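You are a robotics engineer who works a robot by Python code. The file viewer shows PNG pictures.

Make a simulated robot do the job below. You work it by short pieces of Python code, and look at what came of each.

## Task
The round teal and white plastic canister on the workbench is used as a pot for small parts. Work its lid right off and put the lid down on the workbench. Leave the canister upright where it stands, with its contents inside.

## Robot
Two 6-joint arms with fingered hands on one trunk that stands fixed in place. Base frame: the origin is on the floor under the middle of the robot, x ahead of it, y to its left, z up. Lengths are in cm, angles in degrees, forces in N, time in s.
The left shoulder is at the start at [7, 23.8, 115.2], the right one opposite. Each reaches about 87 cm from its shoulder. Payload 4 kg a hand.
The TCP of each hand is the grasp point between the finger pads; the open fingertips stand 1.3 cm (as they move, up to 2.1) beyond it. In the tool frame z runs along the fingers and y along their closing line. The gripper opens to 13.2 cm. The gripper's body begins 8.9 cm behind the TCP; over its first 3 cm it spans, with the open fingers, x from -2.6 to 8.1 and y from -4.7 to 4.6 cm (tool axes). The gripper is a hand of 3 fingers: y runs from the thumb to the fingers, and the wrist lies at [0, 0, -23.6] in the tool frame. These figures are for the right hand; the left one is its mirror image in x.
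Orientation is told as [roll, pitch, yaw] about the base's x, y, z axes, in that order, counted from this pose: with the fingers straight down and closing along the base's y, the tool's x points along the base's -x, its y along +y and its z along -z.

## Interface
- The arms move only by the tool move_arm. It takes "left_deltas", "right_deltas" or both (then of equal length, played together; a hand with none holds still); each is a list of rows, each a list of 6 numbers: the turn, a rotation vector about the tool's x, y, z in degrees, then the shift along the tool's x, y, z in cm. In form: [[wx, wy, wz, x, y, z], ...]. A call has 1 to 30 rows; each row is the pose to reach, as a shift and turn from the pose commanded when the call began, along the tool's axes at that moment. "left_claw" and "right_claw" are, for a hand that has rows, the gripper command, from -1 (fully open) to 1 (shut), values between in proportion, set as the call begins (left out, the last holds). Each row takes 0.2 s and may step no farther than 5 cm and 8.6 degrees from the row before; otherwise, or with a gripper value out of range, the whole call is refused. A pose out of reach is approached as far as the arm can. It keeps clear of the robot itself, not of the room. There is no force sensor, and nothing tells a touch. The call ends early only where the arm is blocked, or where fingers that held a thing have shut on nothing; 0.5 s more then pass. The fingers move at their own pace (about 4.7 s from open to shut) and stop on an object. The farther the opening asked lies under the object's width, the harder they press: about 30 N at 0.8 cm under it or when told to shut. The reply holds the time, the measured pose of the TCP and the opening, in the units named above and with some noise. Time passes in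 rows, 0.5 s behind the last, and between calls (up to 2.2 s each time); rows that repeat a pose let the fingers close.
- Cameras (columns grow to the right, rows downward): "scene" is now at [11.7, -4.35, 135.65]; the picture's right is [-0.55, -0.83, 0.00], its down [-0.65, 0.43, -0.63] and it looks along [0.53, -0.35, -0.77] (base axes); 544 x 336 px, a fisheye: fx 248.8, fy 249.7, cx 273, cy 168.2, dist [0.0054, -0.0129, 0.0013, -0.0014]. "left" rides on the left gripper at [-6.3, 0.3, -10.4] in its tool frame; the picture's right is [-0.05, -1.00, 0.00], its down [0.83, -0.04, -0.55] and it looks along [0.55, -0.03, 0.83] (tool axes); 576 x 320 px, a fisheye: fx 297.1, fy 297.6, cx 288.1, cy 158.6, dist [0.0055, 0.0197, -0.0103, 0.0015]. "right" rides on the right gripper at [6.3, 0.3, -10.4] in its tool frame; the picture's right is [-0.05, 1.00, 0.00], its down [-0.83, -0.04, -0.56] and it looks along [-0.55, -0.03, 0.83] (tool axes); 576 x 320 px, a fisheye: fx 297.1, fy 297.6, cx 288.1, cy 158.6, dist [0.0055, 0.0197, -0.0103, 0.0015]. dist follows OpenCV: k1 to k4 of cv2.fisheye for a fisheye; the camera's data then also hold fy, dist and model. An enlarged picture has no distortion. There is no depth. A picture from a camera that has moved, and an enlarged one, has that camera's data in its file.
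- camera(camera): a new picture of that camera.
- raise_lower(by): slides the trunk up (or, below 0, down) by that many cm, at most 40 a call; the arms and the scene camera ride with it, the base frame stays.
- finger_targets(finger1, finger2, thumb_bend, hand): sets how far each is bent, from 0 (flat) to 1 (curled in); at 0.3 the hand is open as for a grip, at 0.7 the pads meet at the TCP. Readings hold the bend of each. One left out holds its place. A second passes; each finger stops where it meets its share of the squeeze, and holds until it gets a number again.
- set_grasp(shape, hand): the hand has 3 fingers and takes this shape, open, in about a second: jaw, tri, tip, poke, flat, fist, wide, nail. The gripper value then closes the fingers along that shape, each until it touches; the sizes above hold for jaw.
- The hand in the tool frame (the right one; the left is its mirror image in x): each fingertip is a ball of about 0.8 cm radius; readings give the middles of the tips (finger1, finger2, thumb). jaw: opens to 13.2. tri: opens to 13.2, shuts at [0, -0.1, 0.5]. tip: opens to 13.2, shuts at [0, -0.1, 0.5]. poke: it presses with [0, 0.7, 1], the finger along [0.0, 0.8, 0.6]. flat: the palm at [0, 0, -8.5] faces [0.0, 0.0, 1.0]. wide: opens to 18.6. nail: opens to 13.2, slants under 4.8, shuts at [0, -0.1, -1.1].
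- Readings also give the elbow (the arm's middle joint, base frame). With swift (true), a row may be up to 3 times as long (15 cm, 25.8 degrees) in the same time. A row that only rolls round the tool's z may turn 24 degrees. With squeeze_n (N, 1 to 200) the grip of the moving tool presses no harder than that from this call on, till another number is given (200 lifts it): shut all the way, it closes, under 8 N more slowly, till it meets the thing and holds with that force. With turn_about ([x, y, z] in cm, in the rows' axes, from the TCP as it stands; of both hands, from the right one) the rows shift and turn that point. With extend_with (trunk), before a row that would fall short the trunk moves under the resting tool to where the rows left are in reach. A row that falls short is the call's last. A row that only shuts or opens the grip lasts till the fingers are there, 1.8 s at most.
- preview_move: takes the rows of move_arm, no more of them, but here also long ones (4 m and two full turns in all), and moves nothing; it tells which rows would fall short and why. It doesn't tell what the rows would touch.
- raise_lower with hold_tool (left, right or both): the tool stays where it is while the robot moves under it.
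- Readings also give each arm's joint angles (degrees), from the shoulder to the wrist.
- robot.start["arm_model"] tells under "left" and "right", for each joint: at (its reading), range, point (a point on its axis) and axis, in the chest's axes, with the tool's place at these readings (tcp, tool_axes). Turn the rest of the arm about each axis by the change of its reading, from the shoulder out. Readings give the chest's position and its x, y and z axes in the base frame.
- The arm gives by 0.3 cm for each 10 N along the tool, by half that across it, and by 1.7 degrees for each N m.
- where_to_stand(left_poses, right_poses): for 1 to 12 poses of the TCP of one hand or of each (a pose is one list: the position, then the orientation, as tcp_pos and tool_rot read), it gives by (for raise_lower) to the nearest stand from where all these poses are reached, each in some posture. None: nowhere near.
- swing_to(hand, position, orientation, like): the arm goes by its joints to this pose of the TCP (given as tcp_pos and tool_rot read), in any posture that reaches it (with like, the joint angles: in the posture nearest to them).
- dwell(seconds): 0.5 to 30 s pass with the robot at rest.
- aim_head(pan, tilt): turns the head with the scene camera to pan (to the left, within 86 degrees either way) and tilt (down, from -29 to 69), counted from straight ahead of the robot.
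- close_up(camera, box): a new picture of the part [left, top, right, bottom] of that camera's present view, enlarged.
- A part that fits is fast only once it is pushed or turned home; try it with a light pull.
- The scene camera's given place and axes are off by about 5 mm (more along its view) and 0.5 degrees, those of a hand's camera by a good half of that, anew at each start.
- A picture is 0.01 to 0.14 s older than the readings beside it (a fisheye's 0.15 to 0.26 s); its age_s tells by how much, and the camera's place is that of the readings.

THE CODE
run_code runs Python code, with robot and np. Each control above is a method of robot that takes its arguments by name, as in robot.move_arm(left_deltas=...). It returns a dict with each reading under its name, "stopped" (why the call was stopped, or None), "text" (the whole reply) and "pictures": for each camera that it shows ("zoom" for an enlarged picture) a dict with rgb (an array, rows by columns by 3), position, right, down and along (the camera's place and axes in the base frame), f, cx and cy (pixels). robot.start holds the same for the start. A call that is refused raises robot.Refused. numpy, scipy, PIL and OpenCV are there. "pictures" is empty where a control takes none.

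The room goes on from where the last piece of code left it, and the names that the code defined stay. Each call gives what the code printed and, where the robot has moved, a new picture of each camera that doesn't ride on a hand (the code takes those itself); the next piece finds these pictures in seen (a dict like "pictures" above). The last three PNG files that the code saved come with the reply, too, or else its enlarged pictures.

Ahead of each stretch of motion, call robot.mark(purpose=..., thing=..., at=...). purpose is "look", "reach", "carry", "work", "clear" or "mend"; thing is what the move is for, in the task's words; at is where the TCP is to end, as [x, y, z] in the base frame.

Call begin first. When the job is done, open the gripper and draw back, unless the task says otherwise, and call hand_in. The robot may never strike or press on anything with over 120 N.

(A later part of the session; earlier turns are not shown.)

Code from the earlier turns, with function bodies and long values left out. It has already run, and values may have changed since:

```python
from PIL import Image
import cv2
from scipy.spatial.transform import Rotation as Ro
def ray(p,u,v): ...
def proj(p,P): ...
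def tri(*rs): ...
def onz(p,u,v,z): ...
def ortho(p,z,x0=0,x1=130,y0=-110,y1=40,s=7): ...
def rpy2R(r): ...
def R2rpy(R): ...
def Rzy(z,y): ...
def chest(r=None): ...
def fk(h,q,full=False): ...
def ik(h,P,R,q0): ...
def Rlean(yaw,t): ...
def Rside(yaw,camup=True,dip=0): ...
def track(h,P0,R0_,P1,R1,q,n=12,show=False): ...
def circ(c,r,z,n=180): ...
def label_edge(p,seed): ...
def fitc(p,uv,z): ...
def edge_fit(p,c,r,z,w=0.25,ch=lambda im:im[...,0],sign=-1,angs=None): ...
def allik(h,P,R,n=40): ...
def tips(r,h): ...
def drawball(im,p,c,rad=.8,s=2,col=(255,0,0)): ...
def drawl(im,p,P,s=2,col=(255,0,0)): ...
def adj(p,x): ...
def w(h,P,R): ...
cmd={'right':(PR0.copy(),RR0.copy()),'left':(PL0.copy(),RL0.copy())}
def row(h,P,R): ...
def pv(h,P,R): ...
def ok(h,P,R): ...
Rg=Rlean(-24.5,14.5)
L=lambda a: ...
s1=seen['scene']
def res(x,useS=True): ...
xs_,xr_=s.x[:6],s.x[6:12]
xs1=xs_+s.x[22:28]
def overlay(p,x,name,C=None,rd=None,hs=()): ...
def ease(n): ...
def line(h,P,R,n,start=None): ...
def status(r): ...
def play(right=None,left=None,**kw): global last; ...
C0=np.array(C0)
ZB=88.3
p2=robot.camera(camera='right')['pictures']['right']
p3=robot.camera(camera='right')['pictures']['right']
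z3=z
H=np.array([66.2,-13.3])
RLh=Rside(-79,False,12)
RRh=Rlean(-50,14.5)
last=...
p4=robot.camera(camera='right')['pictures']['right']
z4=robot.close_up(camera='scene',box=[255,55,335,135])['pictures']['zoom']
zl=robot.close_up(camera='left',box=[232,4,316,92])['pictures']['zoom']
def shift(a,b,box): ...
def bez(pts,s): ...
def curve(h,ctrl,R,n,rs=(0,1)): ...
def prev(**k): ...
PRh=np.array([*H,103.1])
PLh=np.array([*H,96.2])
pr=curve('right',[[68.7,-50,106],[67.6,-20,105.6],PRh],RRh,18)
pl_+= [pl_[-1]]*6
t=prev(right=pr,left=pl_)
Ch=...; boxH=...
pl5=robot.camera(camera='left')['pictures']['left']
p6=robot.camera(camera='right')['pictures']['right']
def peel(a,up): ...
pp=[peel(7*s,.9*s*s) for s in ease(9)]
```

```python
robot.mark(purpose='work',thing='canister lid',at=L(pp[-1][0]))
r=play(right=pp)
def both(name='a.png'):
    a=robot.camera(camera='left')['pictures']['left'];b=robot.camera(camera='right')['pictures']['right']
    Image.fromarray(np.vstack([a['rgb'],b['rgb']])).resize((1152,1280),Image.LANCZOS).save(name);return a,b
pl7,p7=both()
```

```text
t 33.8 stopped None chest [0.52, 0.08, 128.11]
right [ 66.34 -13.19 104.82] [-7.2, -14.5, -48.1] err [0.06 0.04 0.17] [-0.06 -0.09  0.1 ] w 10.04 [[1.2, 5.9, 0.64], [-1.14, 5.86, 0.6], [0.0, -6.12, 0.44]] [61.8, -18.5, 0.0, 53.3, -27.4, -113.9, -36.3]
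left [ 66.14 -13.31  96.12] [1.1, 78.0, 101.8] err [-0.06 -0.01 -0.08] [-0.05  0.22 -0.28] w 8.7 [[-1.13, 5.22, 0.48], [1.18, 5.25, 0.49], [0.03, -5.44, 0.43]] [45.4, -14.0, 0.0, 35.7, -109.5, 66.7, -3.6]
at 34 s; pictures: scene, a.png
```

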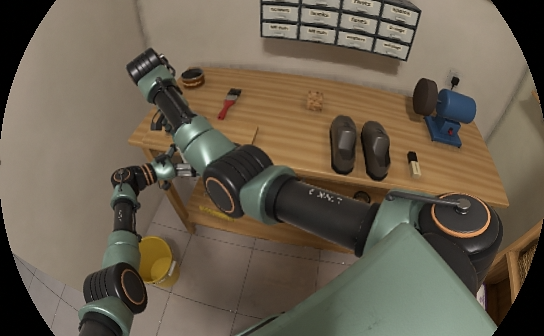

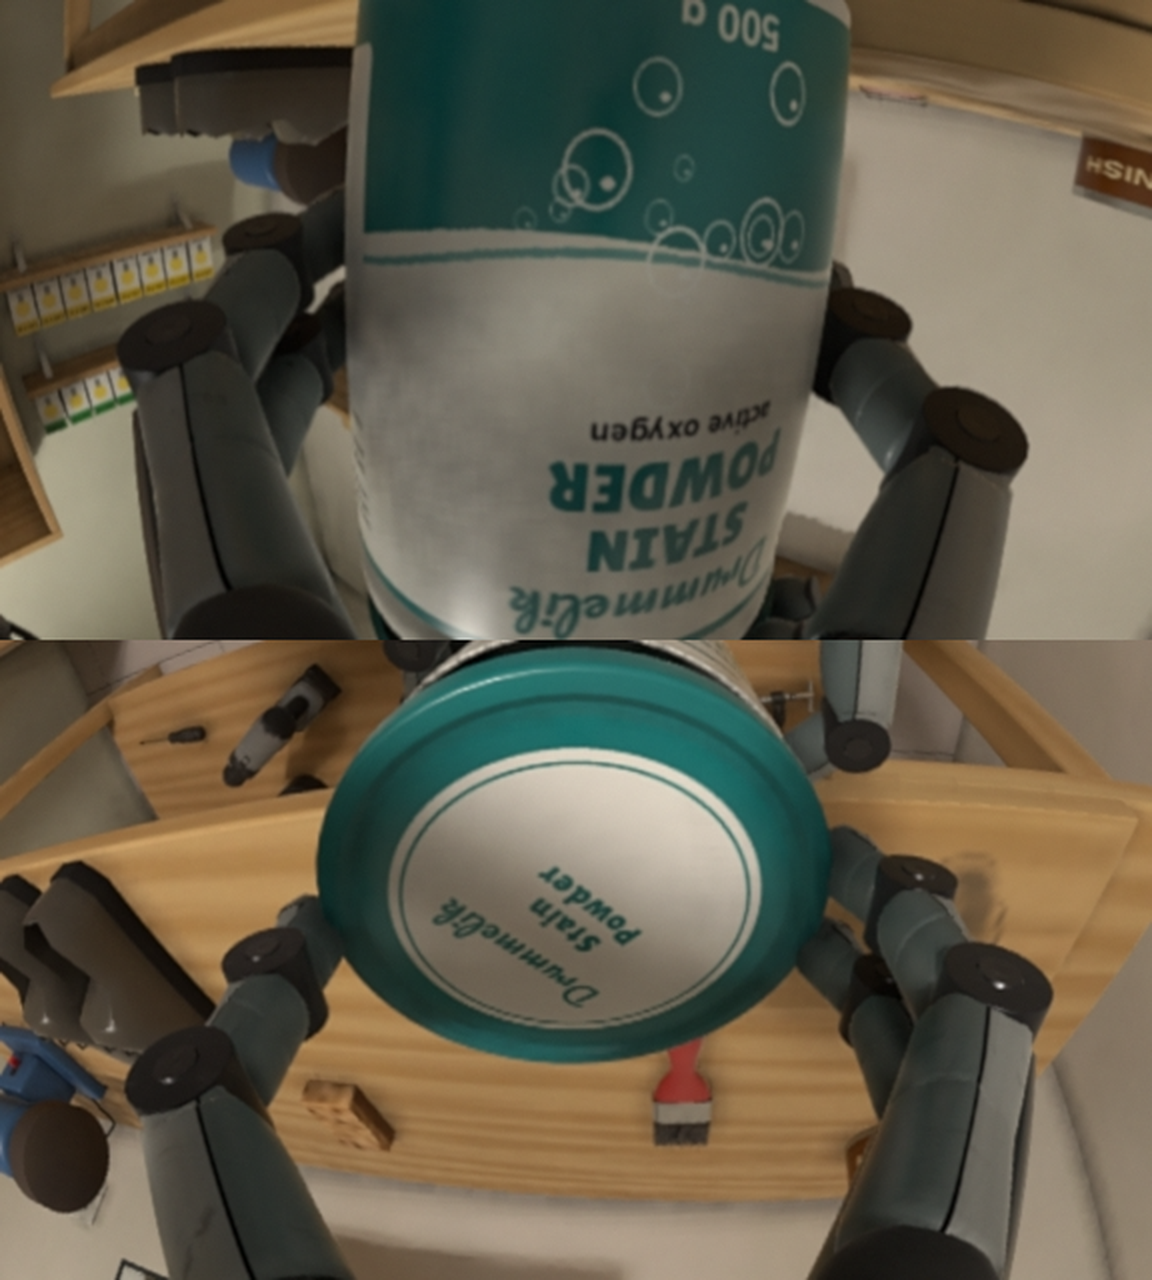

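```python
from scipy.interpolate import PchipInterpolator
def spline(h,wps,n,wrot=.25):
    P0,R0_=cmd[h];X=np.array([np.r_[P0,0,0,0]]+[np.r_[P,np.degrees(Ro.from_matrix(R@R0_.T).as_rotvec())] for P,R in wps])
    W=np.r_[1,1,1,wrot,wrot,wrot];d=np.r_[0,np.cumsum(np.linalg.norm(np.diff(X,axis=0)*W,axis=1))];f=PchipInterpolator(d/d[-1],X)
    return [(x[:3],Ro.from_rotvec(np.radians(x[3:])).as_matrix()@R0_) for x in f(ease(n))]
Pp=np.array([58.2,-44.8,89.6]);Rp=Rlean(-42,9.5)
Rup=rpy2R([-7,-23,-44])
wps=[([66.8,-13.9,106.5],Rup),([66,-24,106.6],rpy2R([-5,-23,-42])),([62.5,-35,101],Rlean(-42,16)),([58.6,-44,93.2],Rlean(-42,10.5)),(Pp,Rp)]
pr=spline('right',wps,22)
q=np.array(last['right_joint angles'])
for P,R in pr: q,e,m=ik('right',P,R,q);print(P,q,round(m,1))
t=prev(right=pr);print(t)
```

```text
[ 66.33 -13.24 104.82] [  61.71  -18.6     0.     53.52  -28.   -113.62  -36.72] 1.4
[ 66.48 -13.32 105.32] [  60.73  -19.56    0.     55.62  -30.97 -113.01  -38.53] 2.0
[ 66.69 -13.54 106.08] [  59.15  -20.9     0.     58.87  -35.37 -111.82  -41.44] 2.1
[ 66.8  -13.98 106.51] [  57.76  -21.42    0.     61.64  -37.73 -110.97  -43.9 ] 1.6
[ 66.75 -15.08 106.54] [  56.52  -20.51    0.     64.39  -37.53 -111.04  -46.11] 2.5
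[ 66.62 -17.18 106.57] [  54.96  -18.43    0.     68.2   -36.41 -111.54  -49.08] 3.5
[ 66.4  -20.08 106.59] [  53.45  -15.13    0.     72.26  -34.01 -112.41  -52.19] 2.6
[ 66.1  -23.17 106.6 ] [  52.27  -11.18    0.     75.69  -30.59 -113.46  -54.75] 1.5
[ 65.68 -25.81 106.38] [  51.15   -7.31    0.     78.36  -26.52 -114.48  -56.38] 0.5
[ 64.97 -28.43 105.37] [  49.2    -2.7     0.     81.06  -20.5  -115.37  -56.97] -0.4
[ 64.06 -30.99 103.81] [  46.71    2.43    0.     83.27  -13.15 -115.75  -56.56] -0.8
[ 63.09 -33.46 102.06] [  44.11    7.55    0.     84.62   -5.75 -115.38  -55.65] -0.4
[ 62.19 -35.8  100.48] [  41.8    12.1     0.     85.12    0.33 -114.41  -54.9 ] 0.6
[ 61.21 -38.21  98.95] [  39.64   16.47    0.     85.      5.73 -113.17  -54.44] 1.8
[ 60.25 -40.43  97.4 ] [  37.63   20.32    0.     84.28   10.33 -111.59  -54.27] 3.4
[ 59.44 -42.2   95.84] [  35.89   23.2     0.     83.1    13.73 -109.75  -54.36] 5.2
[ 58.88 -43.42  94.33] [  34.48   24.98    0.     81.7    15.9  -107.84  -54.6 ] 7.2
[ 58.55 -44.1   92.93] [  33.42   25.8     0.     80.31   17.02 -106.02  -54.88] 9.0
[ 58.37 -44.48  91.59] [  32.55   26.08    0.     78.95   17.53 -104.22  -55.15] 10.8
[ 58.26 -44.69  90.5 ] [  31.93   26.11    0.     77.81   17.7  -102.75  -55.38] 12.2
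[ 58.21 -44.78  89.83] [  31.59   26.05    0.     77.07   17.73 -101.83  -55.54] 13.2
[ 58.2 -44.8  89.6] [  31.48   26.02    0.     76.82   17.73 -101.53  -55.59] 13.5
right hand would fall short: row 4, 5 (row 4: the arm would meet the robot's body; short by 0.7 cm and 3.0 degrees; another posture of the arm reaches the last pose; with extend_with the robot looks for a place from which the rows are in reach)
right fingertips at the last pose, as now bent (base frame): [[61.3, -39.7, 88.8], [63.0, -41.4, 89.2], [54.2, -49.4, 89.2]]
at 34 s; pictures: scene
```

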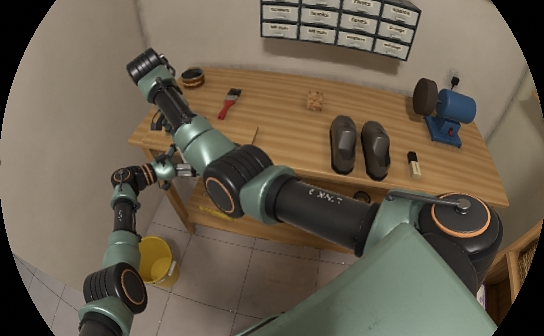

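```python
wps=[([66.7,-13.6,106.4],rpy2R([-9,-20,-43])),([68.2,-24.5,106.6],rpy2R([-6,-20,-42])),([64.8,-35.5,101],Rlean(-42,15)),([58.8,-44.1,93],Rlean(-42,10.5)),(Pp,Rp)]
pr=spline('right',wps,21)
q=np.array(last['right_joint angles']);ms=[]
for P,R in pr: q,e,m=ik('right',P,R,q);ms.append(round(m,1))
print(ms)
t=prev(right=pr);print(t)
if 'fall short' not in t:
    robot.mark(purpose='carry',thing='canister lid',at=L(Pp))
    r=play(right=pr)
    pl8,p8=both()
    u,v=proj(s1,Pp)[0];boxP=[int(u-40),int(v-40),int(u+40),int(v+40)]
    z=robot.close_up(camera='scene',box=boxP)['pictures']['zoom'];overlay(z,xs1,'b.png',C=np.array([58.2,-44.8,ZB+.75]),rd=last,hs=['right'])
    z8=robot.close_up(camera='scene',box=boxH)['pictures']['zoom'];overlay(z8,xs1,'c.png',C=Ch,rd=last,hs=['left'])
```

```text
[1.3, 1.6, 2.2, 2.7, 2.9, 3.0, 3.0, 2.8, 2.5, 2.2, 2.5, 3.3, 4.1, 4.8, 5.9, 7.3, 8.9, 10.7, 12.2, 13.1, 13.5]
every row is in reach
right fingertips at the last pose, as now bent (base frame): [[61.3, -39.7, 88.8], [63.0, -41.4, 89.2], [54.2, -49.4, 89.2]]
t 38.3 stopped None chest [0.43, -0.14, 128.21]
right [ 58.12 -44.79  89.73] [0.0, -9.6, -41.9] err [-0.08  0.01  0.13] [-0.07 -0.07  0.1 ] w 10.04 [[1.2, 5.9, 0.64], [-1.14, 5.86, 0.6], [0.0, -6.12, 0.44]] [31.3, 26.0, 0.0, 77.4, 17.7, -101.8, -55.5]
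left [ 66.17 -13.42  96.09] [1.0, 77.9, 101.7] err [-0.03 -0.12 -0.11] [ 0.06  0.22 -0.28] w 8.7 [[-1.13, 5.22, 0.48], [1.18, 5.25, 0.49], [0.03, -5.44, 0.43]] [45.5, -13.9, 0.0, 35.5, -109.4, 66.7, -3.7]
at 38 s; pictures: scene, a.png, b.png, c.png
```

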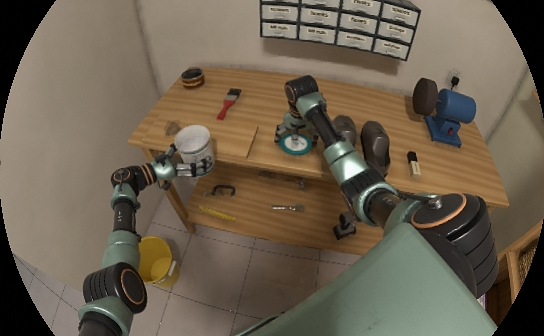

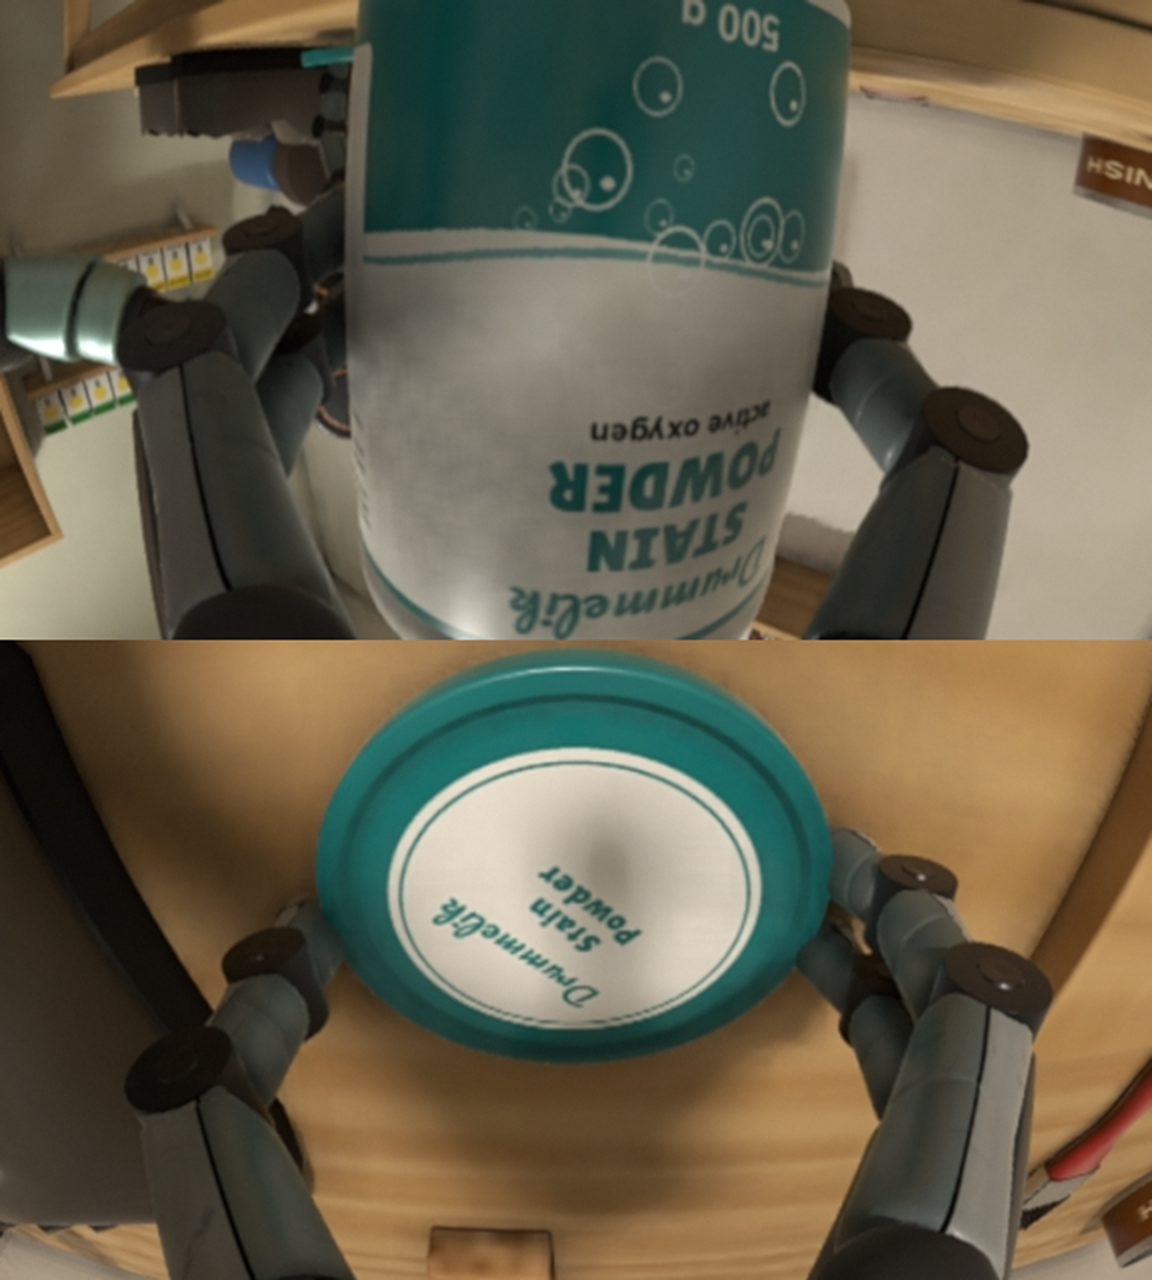

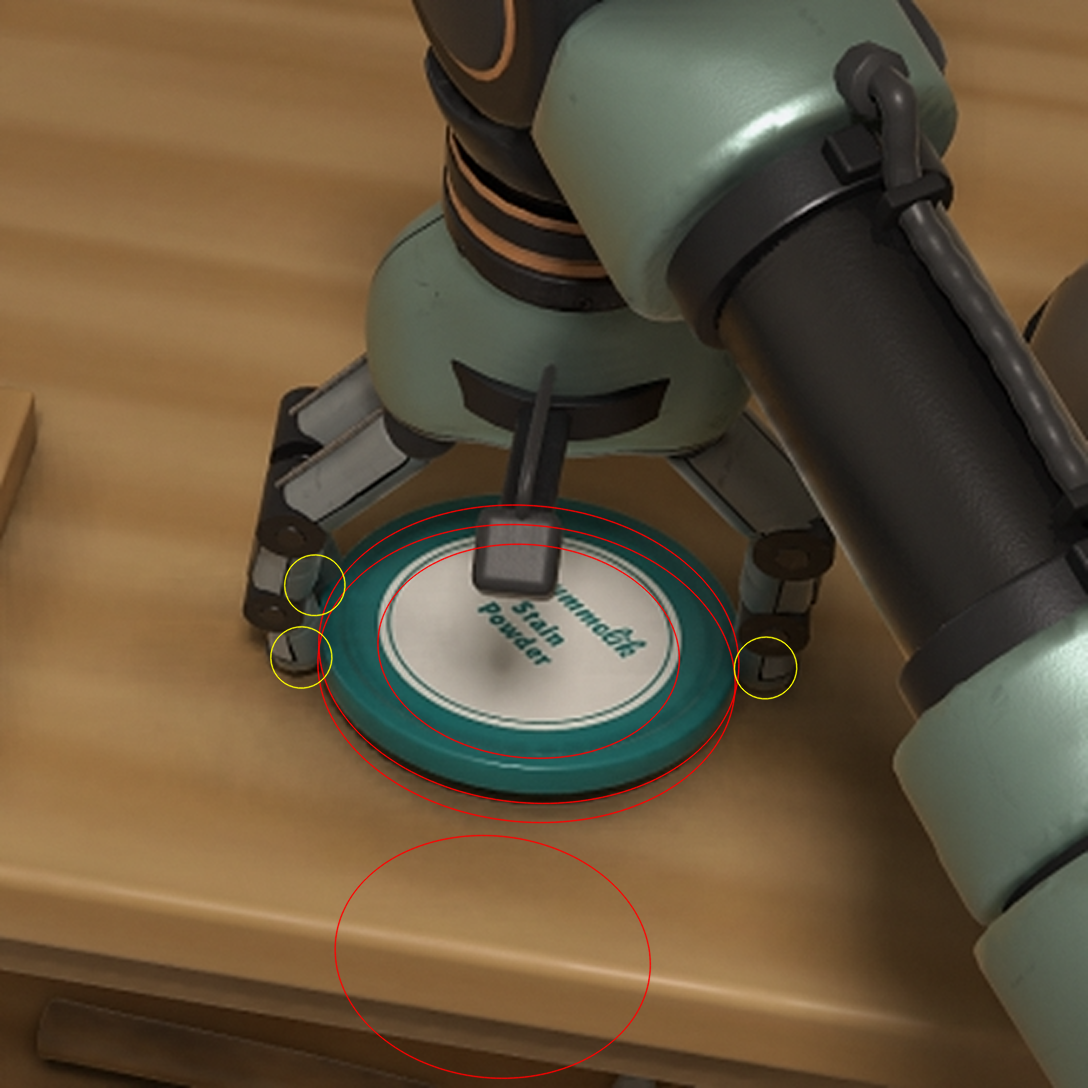

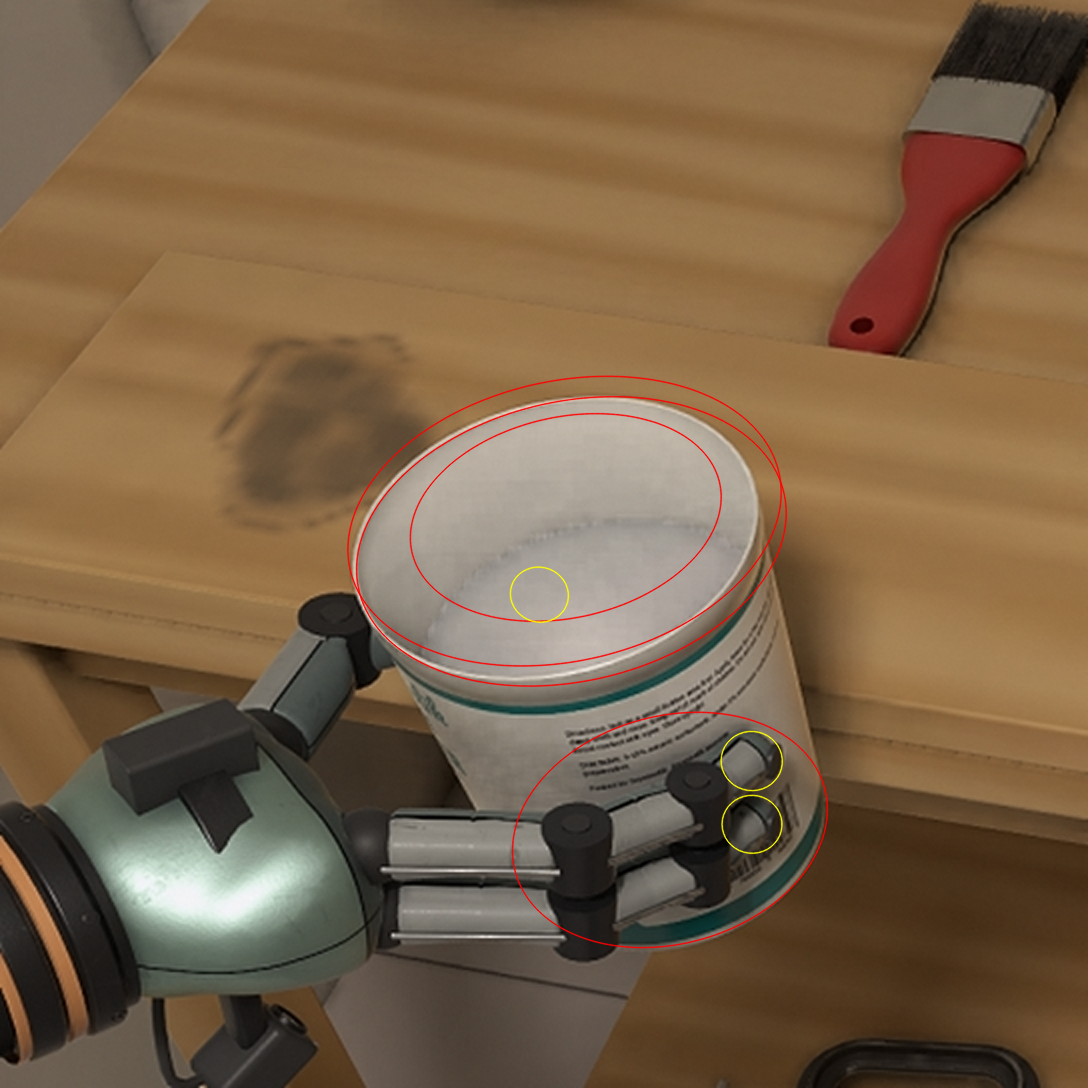

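```python
robot.mark(purpose='clear',thing='canister lid',at=L(Pp))
r=play(right=[cmd['right']],right_claw=-1)
PR2=np.array([66.15,-13.25,101.4]);RR2=RRh
wps=[([58.6,-44.3,93],Rlean(-42,10.5)),([64.8,-35.5,102],Rlean(-43,15)),([68,-25.5,106.2],rpy2R([-2,-19,-44])),([66.6,-14.0,106.0],rpy2R([-2,-18,-47])),([66.2,-13.3,104.0],rpy2R([0,-15.5,-49])),(PR2,RR2)]
pr=spline('right',wps,22)
q=np.array(last['right_joint angles']);tp=np.array(last['right_fingertips'])
for P,R in pr:
    q,e,m=ik('right',P,R,q);T_=P+tp@R.T
    rad=np.linalg.norm(T_[:,:2]-[66.1,-13.2],axis=1);cl=np.hypot(np.abs(rad-5.2),np.maximum(T_[:,2]-102.9,0))-.8
    print(P,round(m,1),cl)
t=prev(right=pr);print(t)
z=robot.close_up(camera='scene',box=boxP)['pictures']['zoom'];overlay(z,xs1,'b.png',C=np.array([58.2,-44.8,ZB+.75]),rd=last,hs=['right'])
```

```text
t 40.1 stopped None chest [0.43, -0.14, 128.21]
right [ 58.18 -44.78  89.64] [0.0, -9.6, -41.9] err [-0.02  0.02  0.04] [-0.07 -0.07  0.1 ] w 13.17 [[1.15, 7.37, 0.63], [-1.14, 7.36, 0.54], [-0.12, -7.55, 0.4]] [31.2, 25.8, 0.0, 77.4, 17.6, -101.7, -55.4]
left [ 66.16 -13.42  96.08] [1.0, 77.9, 101.7] err [-0.04 -0.12 -0.12] [ 0.06  0.22 -0.28] w 8.7 [[-1.13, 5.22, 0.48], [1.18, 5.25, 0.49], [0.03, -5.44, 0.43]] [45.5, -13.9, 0.0, 35.5, -109.4, 66.7, -3.7]
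[ 58.21 -44.79  89.84] 13.2 [19.69 21.01 33.46]
[ 58.27 -44.73  90.57] 12.2 [19.63 20.94 33.38]
[ 58.39 -44.57  91.72] 10.7 [19.45 20.78 33.19]
[ 58.62 -44.27  93.11] 9.0 [19.13 20.47 32.84]
[ 59.13 -43.66  94.63] 7.2 [18.47 19.83 32.1 ]
[ 60.05 -42.53  96.32] 5.4 [17.27 18.7  30.74]
[ 61.35 -40.87  98.07] 3.9 [15.57 17.09 28.76]
[ 62.88 -38.76  99.8 ] 3.0 [13.51 15.15 26.31]
[ 64.34 -36.41 101.42] 2.4 [11.35 13.12 23.67]
[ 65.51 -33.99 102.95] 2.0 [ 9.25 11.13 21.03]
[ 66.71 -31.22 104.54] 2.1 [ 7.1   9.17 18.11]
[ 67.66 -28.25 105.76] 2.6 [ 5.22  7.46 15.18]
[ 68.   -25.28 106.2 ] 2.9 [ 3.51  5.78 12.32]
[ 67.83 -21.98 106.19] 2.8 [1.94 4.01 9.21]
[ 67.47 -18.64 106.16] 2.8 [1.41 2.95 6.3 ]
[ 67.06 -15.96 106.1 ] 2.7 [1.52 2.7  4.29]
[ 66.69 -14.29 106.02] 2.6 [1.86 2.74 3.32]
[ 66.33 -13.48 105.06] 2.7 [1.64 2.18 2.27]
[ 66.18 -13.28 103.47] 3.7 [1.43 1.52 1.56]
[ 66.16 -13.26 102.35] 4.7 [1.43 1.48 1.55]
[ 66.15 -13.25 101.64] 4.8 [1.43 1.48 1.55]
[ 66.15 -13.25 101.4 ] 4.9 [1.43 1.48 1.55]
every row is in reach
right fingertips at the last pose, as now bent (base frame): [[71.2, -7.7, 100.5], [72.7, -9.5, 101.1], [60.4, -18.2, 101.0]]
at 40 s; pictures: scene, b.png
```

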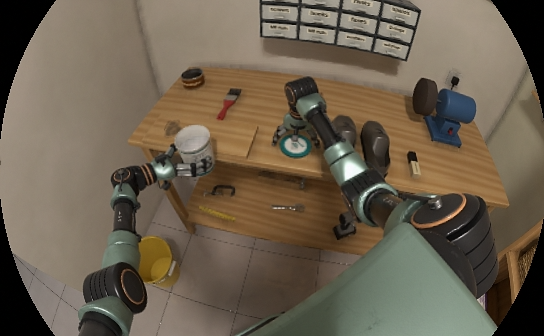

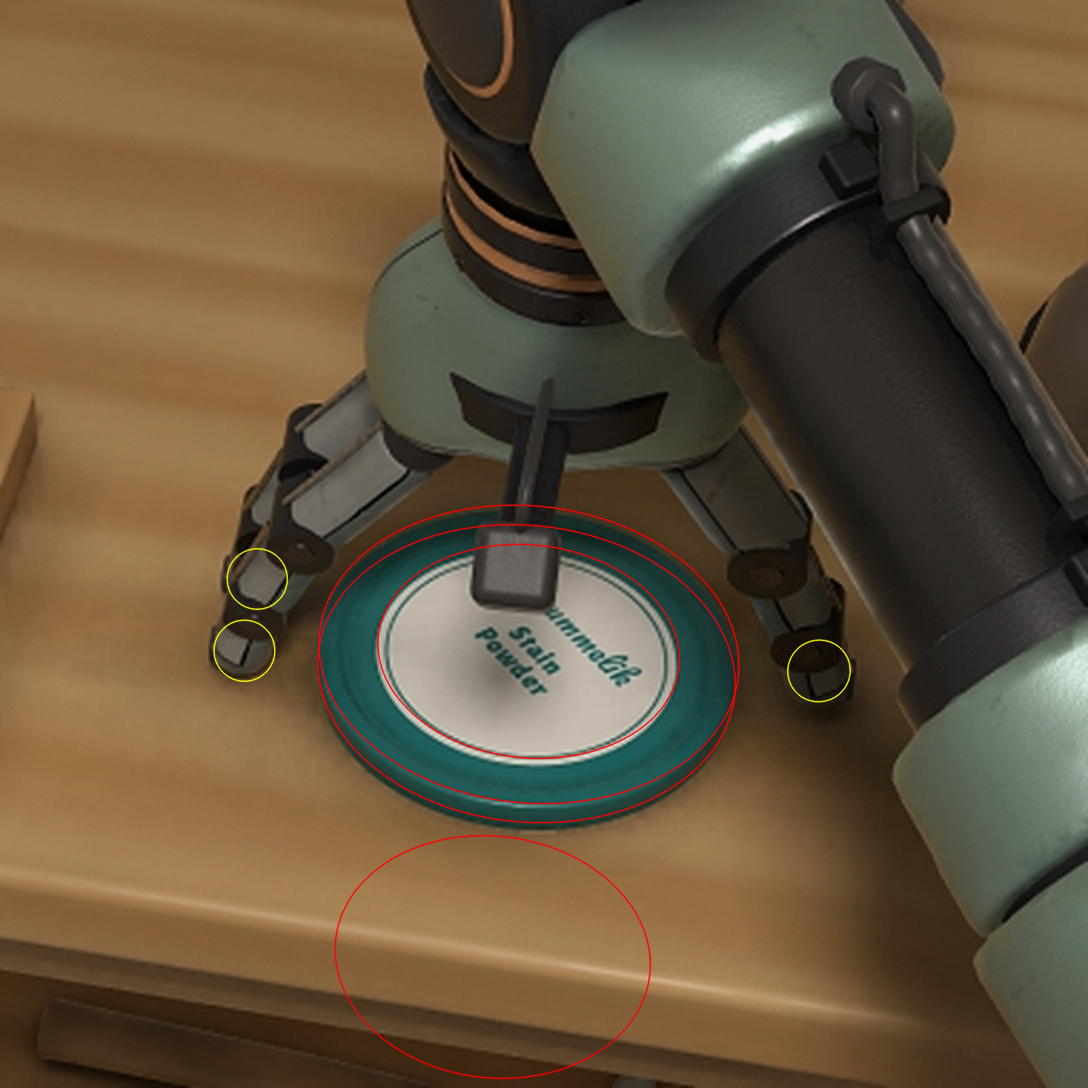

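```python
robot.mark(purpose='reach',thing='canister',at=L(PR2))
r=play(right=pr)
prof=[(5.2,0),(4.6,-12.4)];Cr=np.array([66.1,-13.2,102.9])
p9=robot.camera(camera='right')['pictures']['right'];overlay(p9,xr_,'a.png',C=Cr,rd=last,hs=['right'])
```

```text
t 45.5 stopped None chest [0.59, -0.01, 128.24]
right [ 66.06 -13.11 101.35] [0.1, -14.6, -49.9] err [-0.09  0.14 -0.05] [-0.01 -0.14  0.13] w 13.17 [[1.15, 7.37, 0.63], [-1.14, 7.36, 0.54], [-0.12, -7.55, 0.4]] [52.7, -18.2, 0.0, 64.5, -25.6, -109.6, -36.7]
left [ 66.2  -13.29  96.11] [1.1, 78.0, 101.8] err [ 0.    0.01 -0.09] [-0.05  0.22 -0.28] w 8.69 [[-1.13, 5.22, 0.48], [1.18, 5.25, 0.49], [0.03, -5.44, 0.43]] [45.4, -14.0, 0.0, 35.7, -109.5, 66.7, -3.7]
at 46 s; pictures: scene, a.png
```

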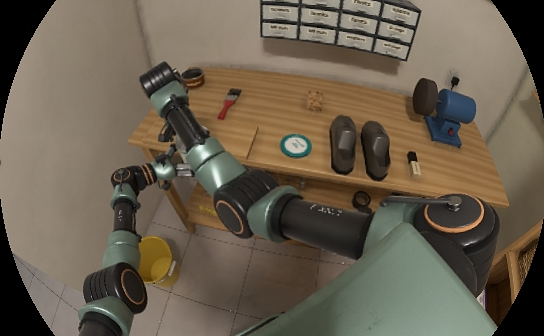

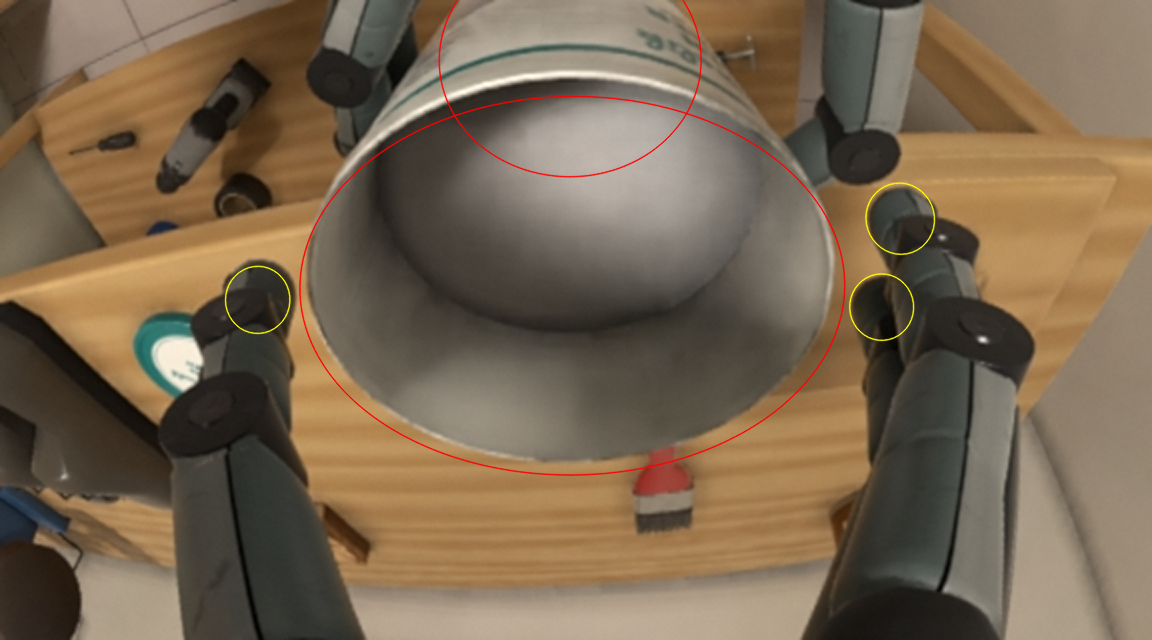

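```python
r=play(right=[cmd['right']],right_claw=1)
pl10,p10=both()
```

```text
t 47.8 stopped None chest [0.59, -0.01, 128.24]
right [ 66.06 -13.11 101.35] [0.1, -14.5, -49.8] err [-0.09  0.14 -0.05] [ 0.06 -0.07  0.23] w 9.2 [[1.2, 5.41, 0.49], [-1.28, 5.27, 0.51], [-0.04, -5.65, 0.46]] [52.7, -18.2, 0.0, 64.6, -25.5, -109.6, -36.8]
left [ 66.19 -13.29  96.12] [1.1, 78.0, 101.8] err [-0.01  0.01 -0.08] [-0.05  0.22 -0.28] w 8.69 [[-1.13, 5.22, 0.48], [1.18, 5.25, 0.49], [0.03, -5.44, 0.43]] [45.5, -14.0, 0.0, 35.5, -109.5, 66.7, -3.7]
at 48 s; pictures: scene, a.png
```

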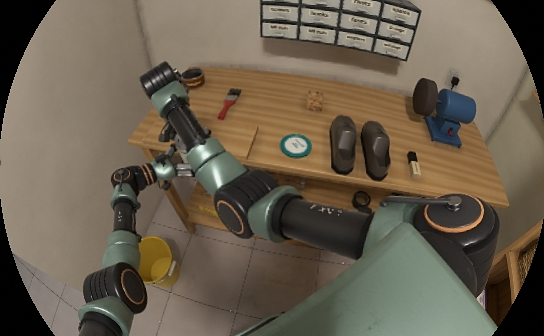

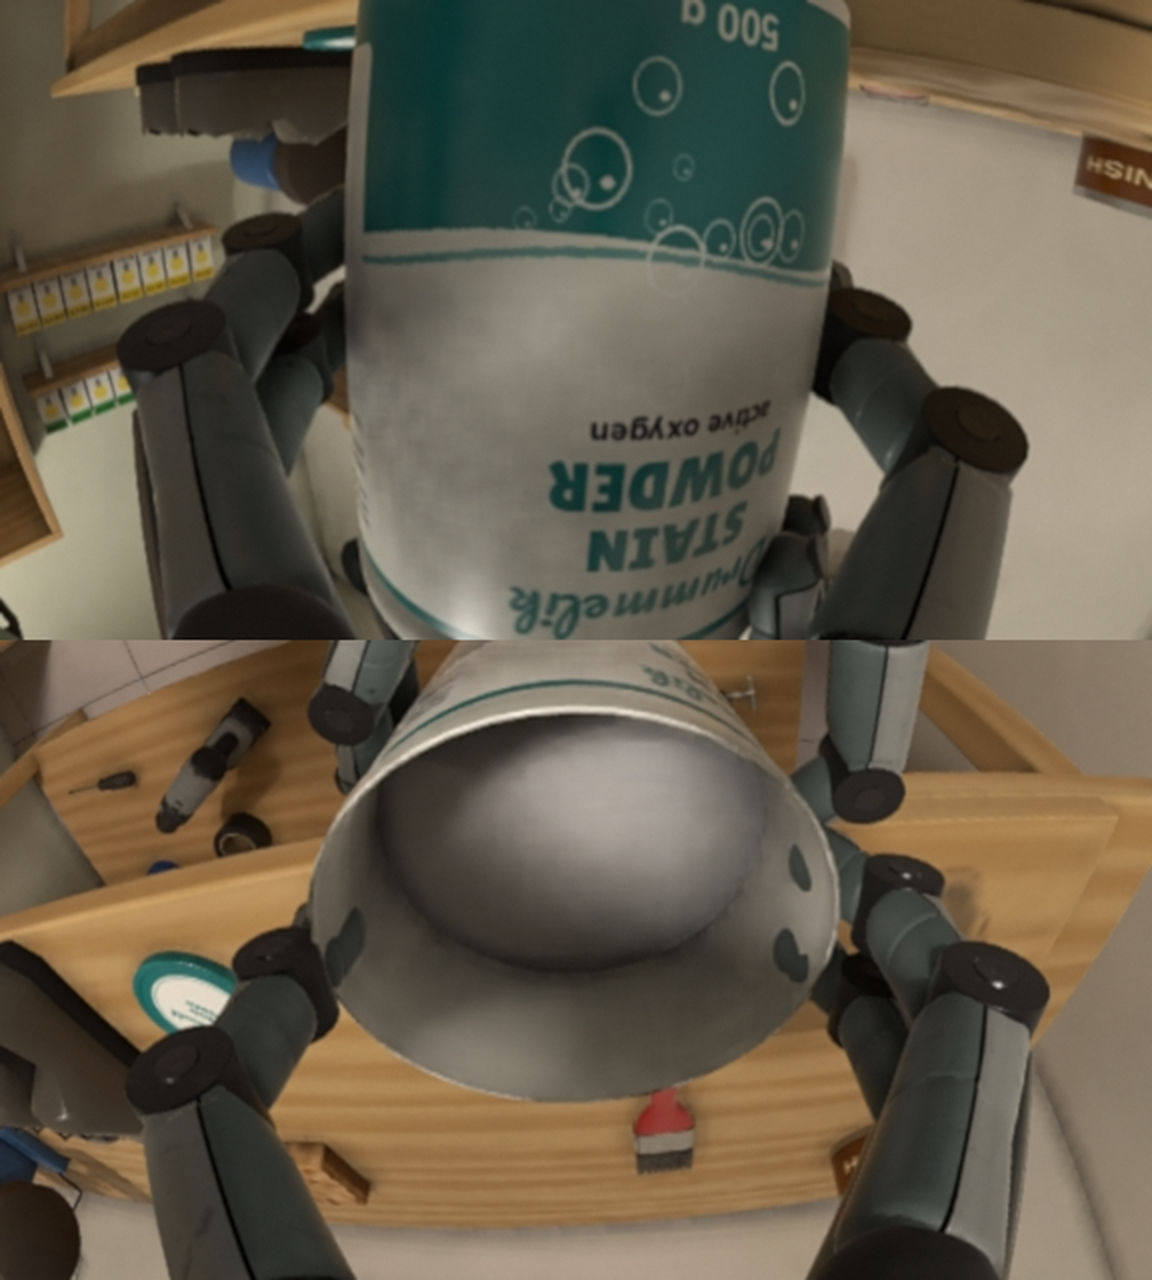

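```python
robot.mark(purpose='clear',thing='canister',at=L(PLh))
r=play(left=[cmd['left']],left_claw=-1)
p11=robot.camera(camera='right')['pictures']['right'];sh=shift(p10,p11,(190,10,390,235));print(sh)
PB=np.array([68.98,-51.97,99.25])
pr=curve('right',[[67.2,-19,105],[69.2,-50,103.5],[68.98,-51.97,104.5],PB],Rg,20,rs=(0.05,.88))
print(np.array([p for p,_ in pr]))
t=prev(right=pr);print(t)
if 'fall short' not in t and last['left_width']>12.5 and np.abs(sh).max()<5:
    robot.mark(purpose='carry',thing='canister',at=L(PB))
    r=play(right=pr)
    Cb=np.array([C0[0],C0[1],ZB+12.3]);prof=[(5.15,0),(4.6,-12.3)]
    p=robot.camera(camera='right')['pictures']['right'];overlay(p,xr_,'a.png',C=Cb);print(shift(p11,p,(190,10,390,235)))
    z=robot.close_up(camera='scene',box=[250,70,345,165])['pictures']['zoom'];overlay(z,xs1,'b.png',C=Cb)
    pl=robot.camera(camera='left')['pictures']['left'];u,v=proj(pl,Cb-[0,0,6])[0]
    zl=robot.close_up(camera='left',box=[int(u-75),max(0,int(v-75)),int(u+75),int(v+75)])['pictures']['zoom']
    Image.fromarray(zl['rgb'][::-1,::-1]).resize((1152,1152),Image.LANCZOS).save('c.png')
```

```text
t 49.1 stopped None chest [0.59, -0.01, 128.24]
right [ 66.2  -13.34 101.13] [0.0, -14.4, -49.9] err [ 0.05 -0.09 -0.27] [0.08 0.06 0.1 ] w 9.16 [[1.2, 5.41, 0.49], [-1.28, 5.27, 0.51], [-0.04, -5.65, 0.46]] [52.5, -18.2, 0.0, 64.6, -25.6, -109.5, -36.7]
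left [ 66.11 -13.29  96.11] [1.0, 78.0, 101.7] err [-0.09  0.01 -0.09] [-0.04  0.2  -0.28] w 13.2 [[-1.15, 7.37, 0.52], [1.17, 7.39, 0.57], [-0.06, -7.52, 0.48]] [45.4, -14.0, 0.0, 35.9, -109.6, 66.7, -3.5]
[ 0.15 -0.39]
[[ 66.19 -13.47 101.53]
 [ 66.29 -14.15 101.84]
 [ 66.44 -15.33 102.22]
 [ 66.63 -16.98 102.59]
 [ 66.83 -19.05 102.92]
 [ 67.06 -21.5  103.2 ]
 [ 67.29 -24.25 103.43]
 [ 67.52 -27.24 103.6 ]
 [ 67.76 -30.39 103.72]
 [ 67.99 -33.63 103.78]
 [ 68.21 -36.86 103.79]
 [ 68.41 -40.02 103.74]
 [ 68.59 -43.01 103.63]
 [ 68.74 -45.77 103.42]
 [ 68.86 -48.22 103.08]
 [ 68.95 -50.24 102.48]
 [ 68.98 -51.54 101.44]
 [ 68.98 -51.92 100.26]
 [ 68.98 -51.97  99.51]
 [ 68.98 -51.97  99.25]]
every row is in reach
right fingertips at the last pose, as now bent (base frame): [[70.3, -46.6, 98.5], [72.3, -47.7, 99.1], [66.7, -57.1, 98.9]]
t 53.5 stopped None chest [0.65, -0.22, 128.24]
right [ 68.81 -52.24  99.33] [0.3, -14.5, -24.4] err [-0.17 -0.27  0.08] [ 0.26 -0.12  0.18] w 9.14 [[1.2, 5.41, 0.49], [-1.28, 5.27, 0.51], [-0.04, -5.65, 0.46]] [62.8, 26.2, 0.0, 38.9, 11.4, -89.1, -86.5]
left [ 66.06 -13.26  96.19] [0.6, 77.9, 101.5] err [-0.14  0.04 -0.01] [ 0.07  0.14 -0.09] w 13.2 [[-1.21, 7.47, 0.47], [1.17, 7.39, 0.57], [-0.02, -7.65, 0.39]] [45.3, -13.9, 0.0, 35.9, -109.5, 66.8, -3.5]
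[-3.5   1.55]
at 53 s; pictures: scene, a.png, b.png, c.png
```

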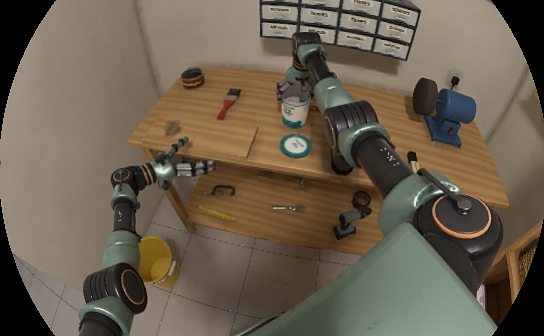

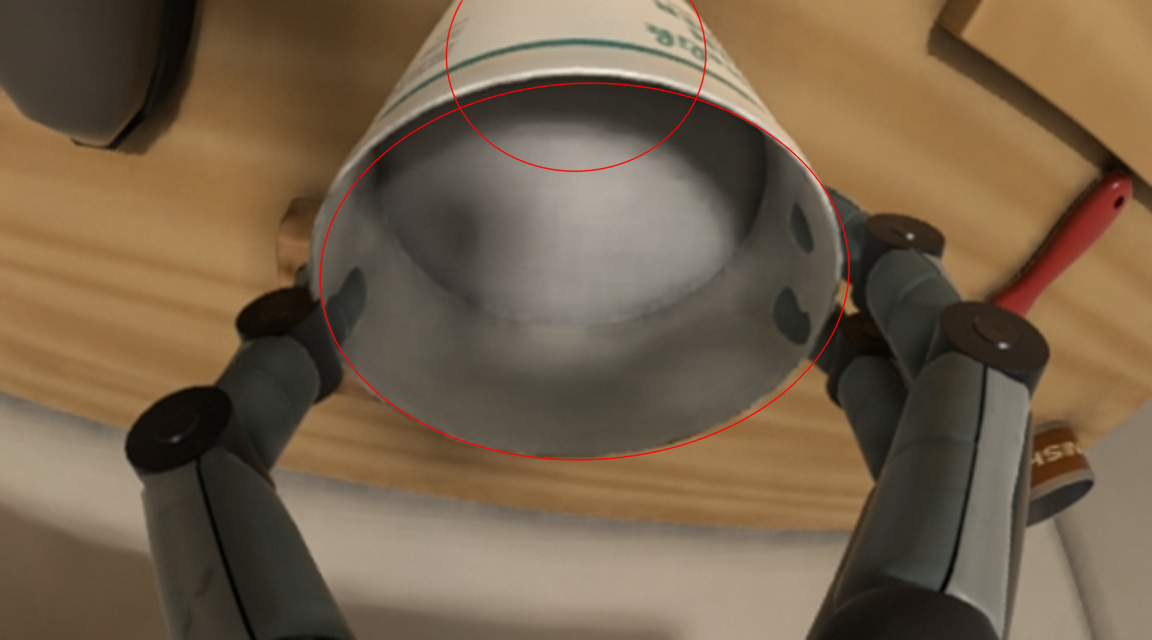

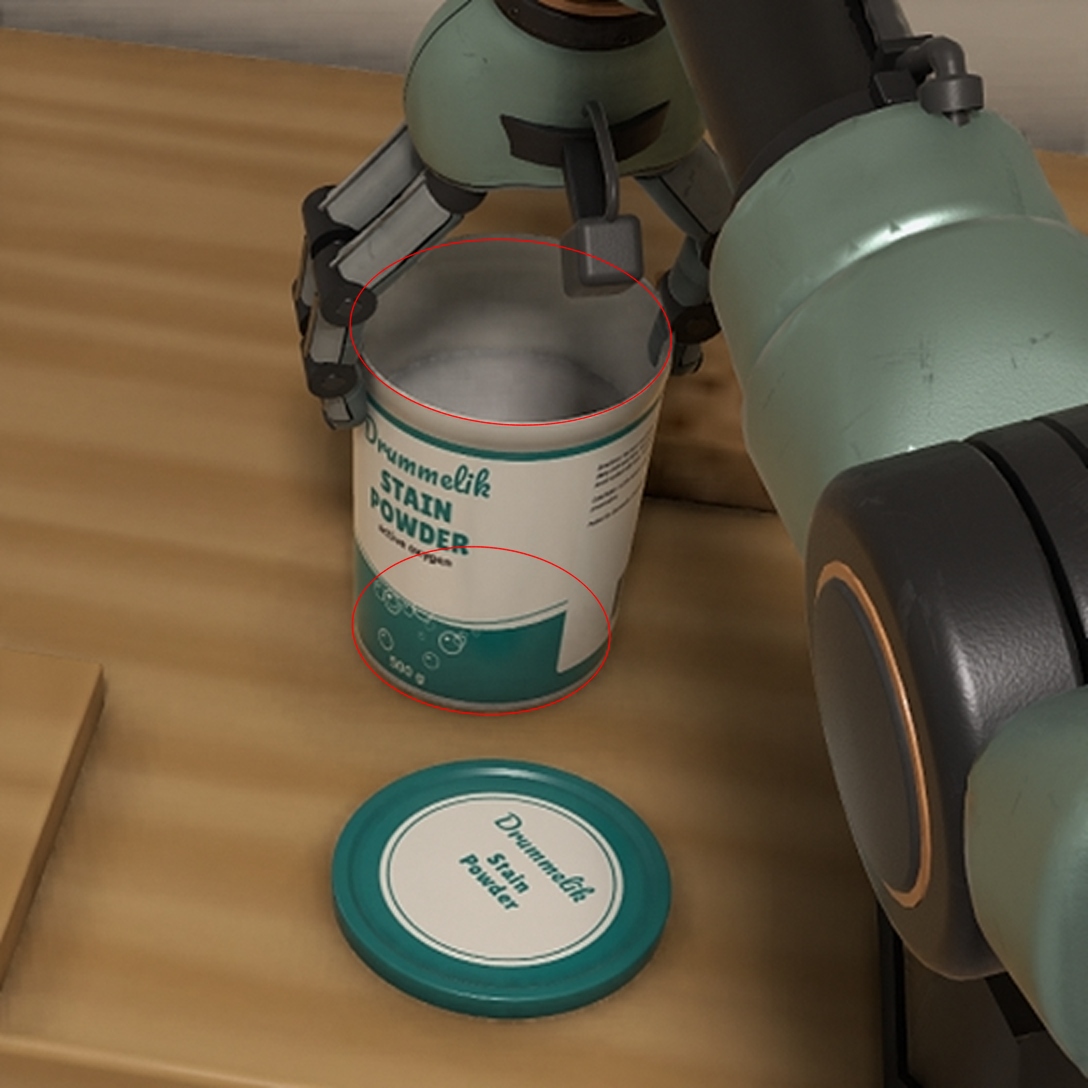

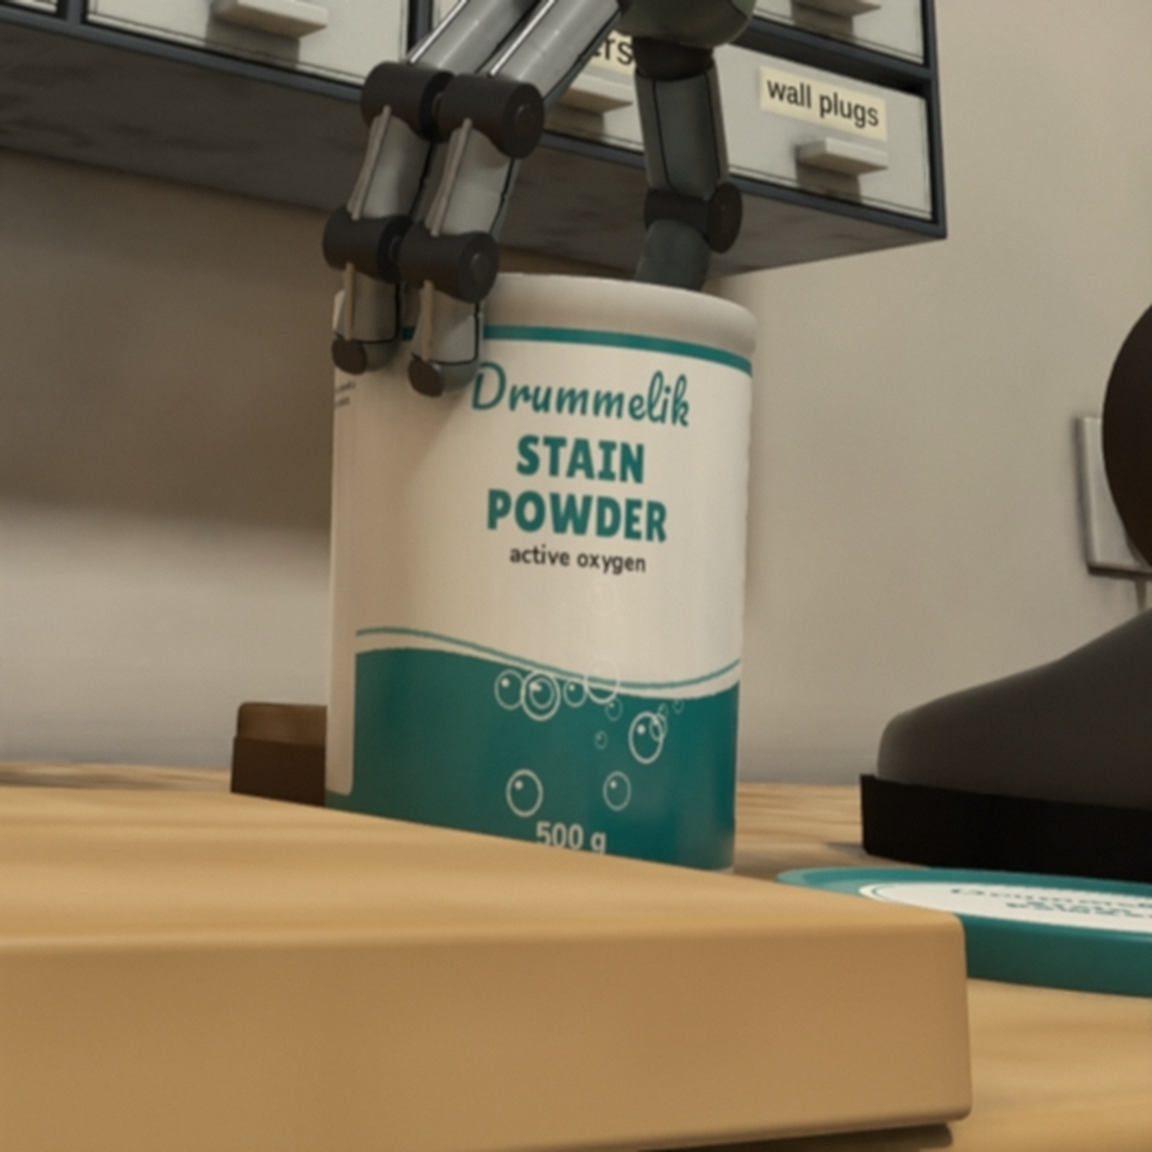

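```python
Pend=PB-14*Rg[:,2]
robot.mark(purpose='clear',thing='canister',at=L(Pend))
r=play(right=[cmd['right']],right_claw=-1)
if last['right_width']>12.5: r=play(right=line('right',Pend,Rg,8))
z=robot.close_up(camera='scene',box=[250,70,345,165])['pictures']['zoom'];overlay(z,xs1,'a.png',C=Cb)
s9=robot.camera(camera='scene')['pictures']['scene']
Image.fromarray(np.vstack([s1['rgb'],s9['rgb']])).resize((1088,1344),Image.LANCZOS).save('b.png')
p=robot.camera(camera='right')['pictures']['right'];overlay(p,xr_,'c.png',C=Cb)
```

```text
t 55.7 stopped None chest [0.64, -0.2, 128.23]
right [ 68.9  -52.02  99.35] [0.0, -14.5, -24.4] err [-0.08 -0.05  0.1 ] [0.  0.  0.1] w 13.15 [[1.22, 7.42, 0.55], [-1.19, 7.38, 0.51], [-0.03, -7.53, 0.42]] [62.9, 26.1, 0.0, 38.7, 11.1, -89.0, -86.4]
left [ 66.07 -13.28  96.2 ] [0.9, 78.0, 101.6] err [-0.13  0.02  0.  ] [-0.04  0.18 -0.28] w 13.2 [[-1.21, 7.47, 0.47], [1.17, 7.39, 0.57], [-0.02, -7.65, 0.39]] [45.4, -13.9, 0.0, 35.7, -109.5, 66.7, -3.6]
t 57.8 stopped None chest [0.63, -0.2, 128.23]
right [ 65.62 -50.48 112.86] [0.0, -14.5, -24.4] err [-0.17  0.04  0.06] [0.  0.  0.1] w 13.15 [[1.22, 7.42, 0.55], [-1.19, 7.38, 0.51], [-0.03, -7.53, 0.42]] [66.6, 28.0, 0.0, 57.7, 11.8, -111.4, -84.4]
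left [ 66.07 -13.27  96.2 ] [0.8, 77.8, 101.5] err [-0.13  0.03  0.  ] [ 0.16  0.2  -0.28] w 13.2 [[-1.21, 7.47, 0.47], [1.17, 7.39, 0.57], [-0.02, -7.65, 0.39]] [45.5, -13.9, 0.0, 35.7, -109.5, 66.7, -3.6]
at 58 s; pictures: scene, a.png, b.png, c.png
```

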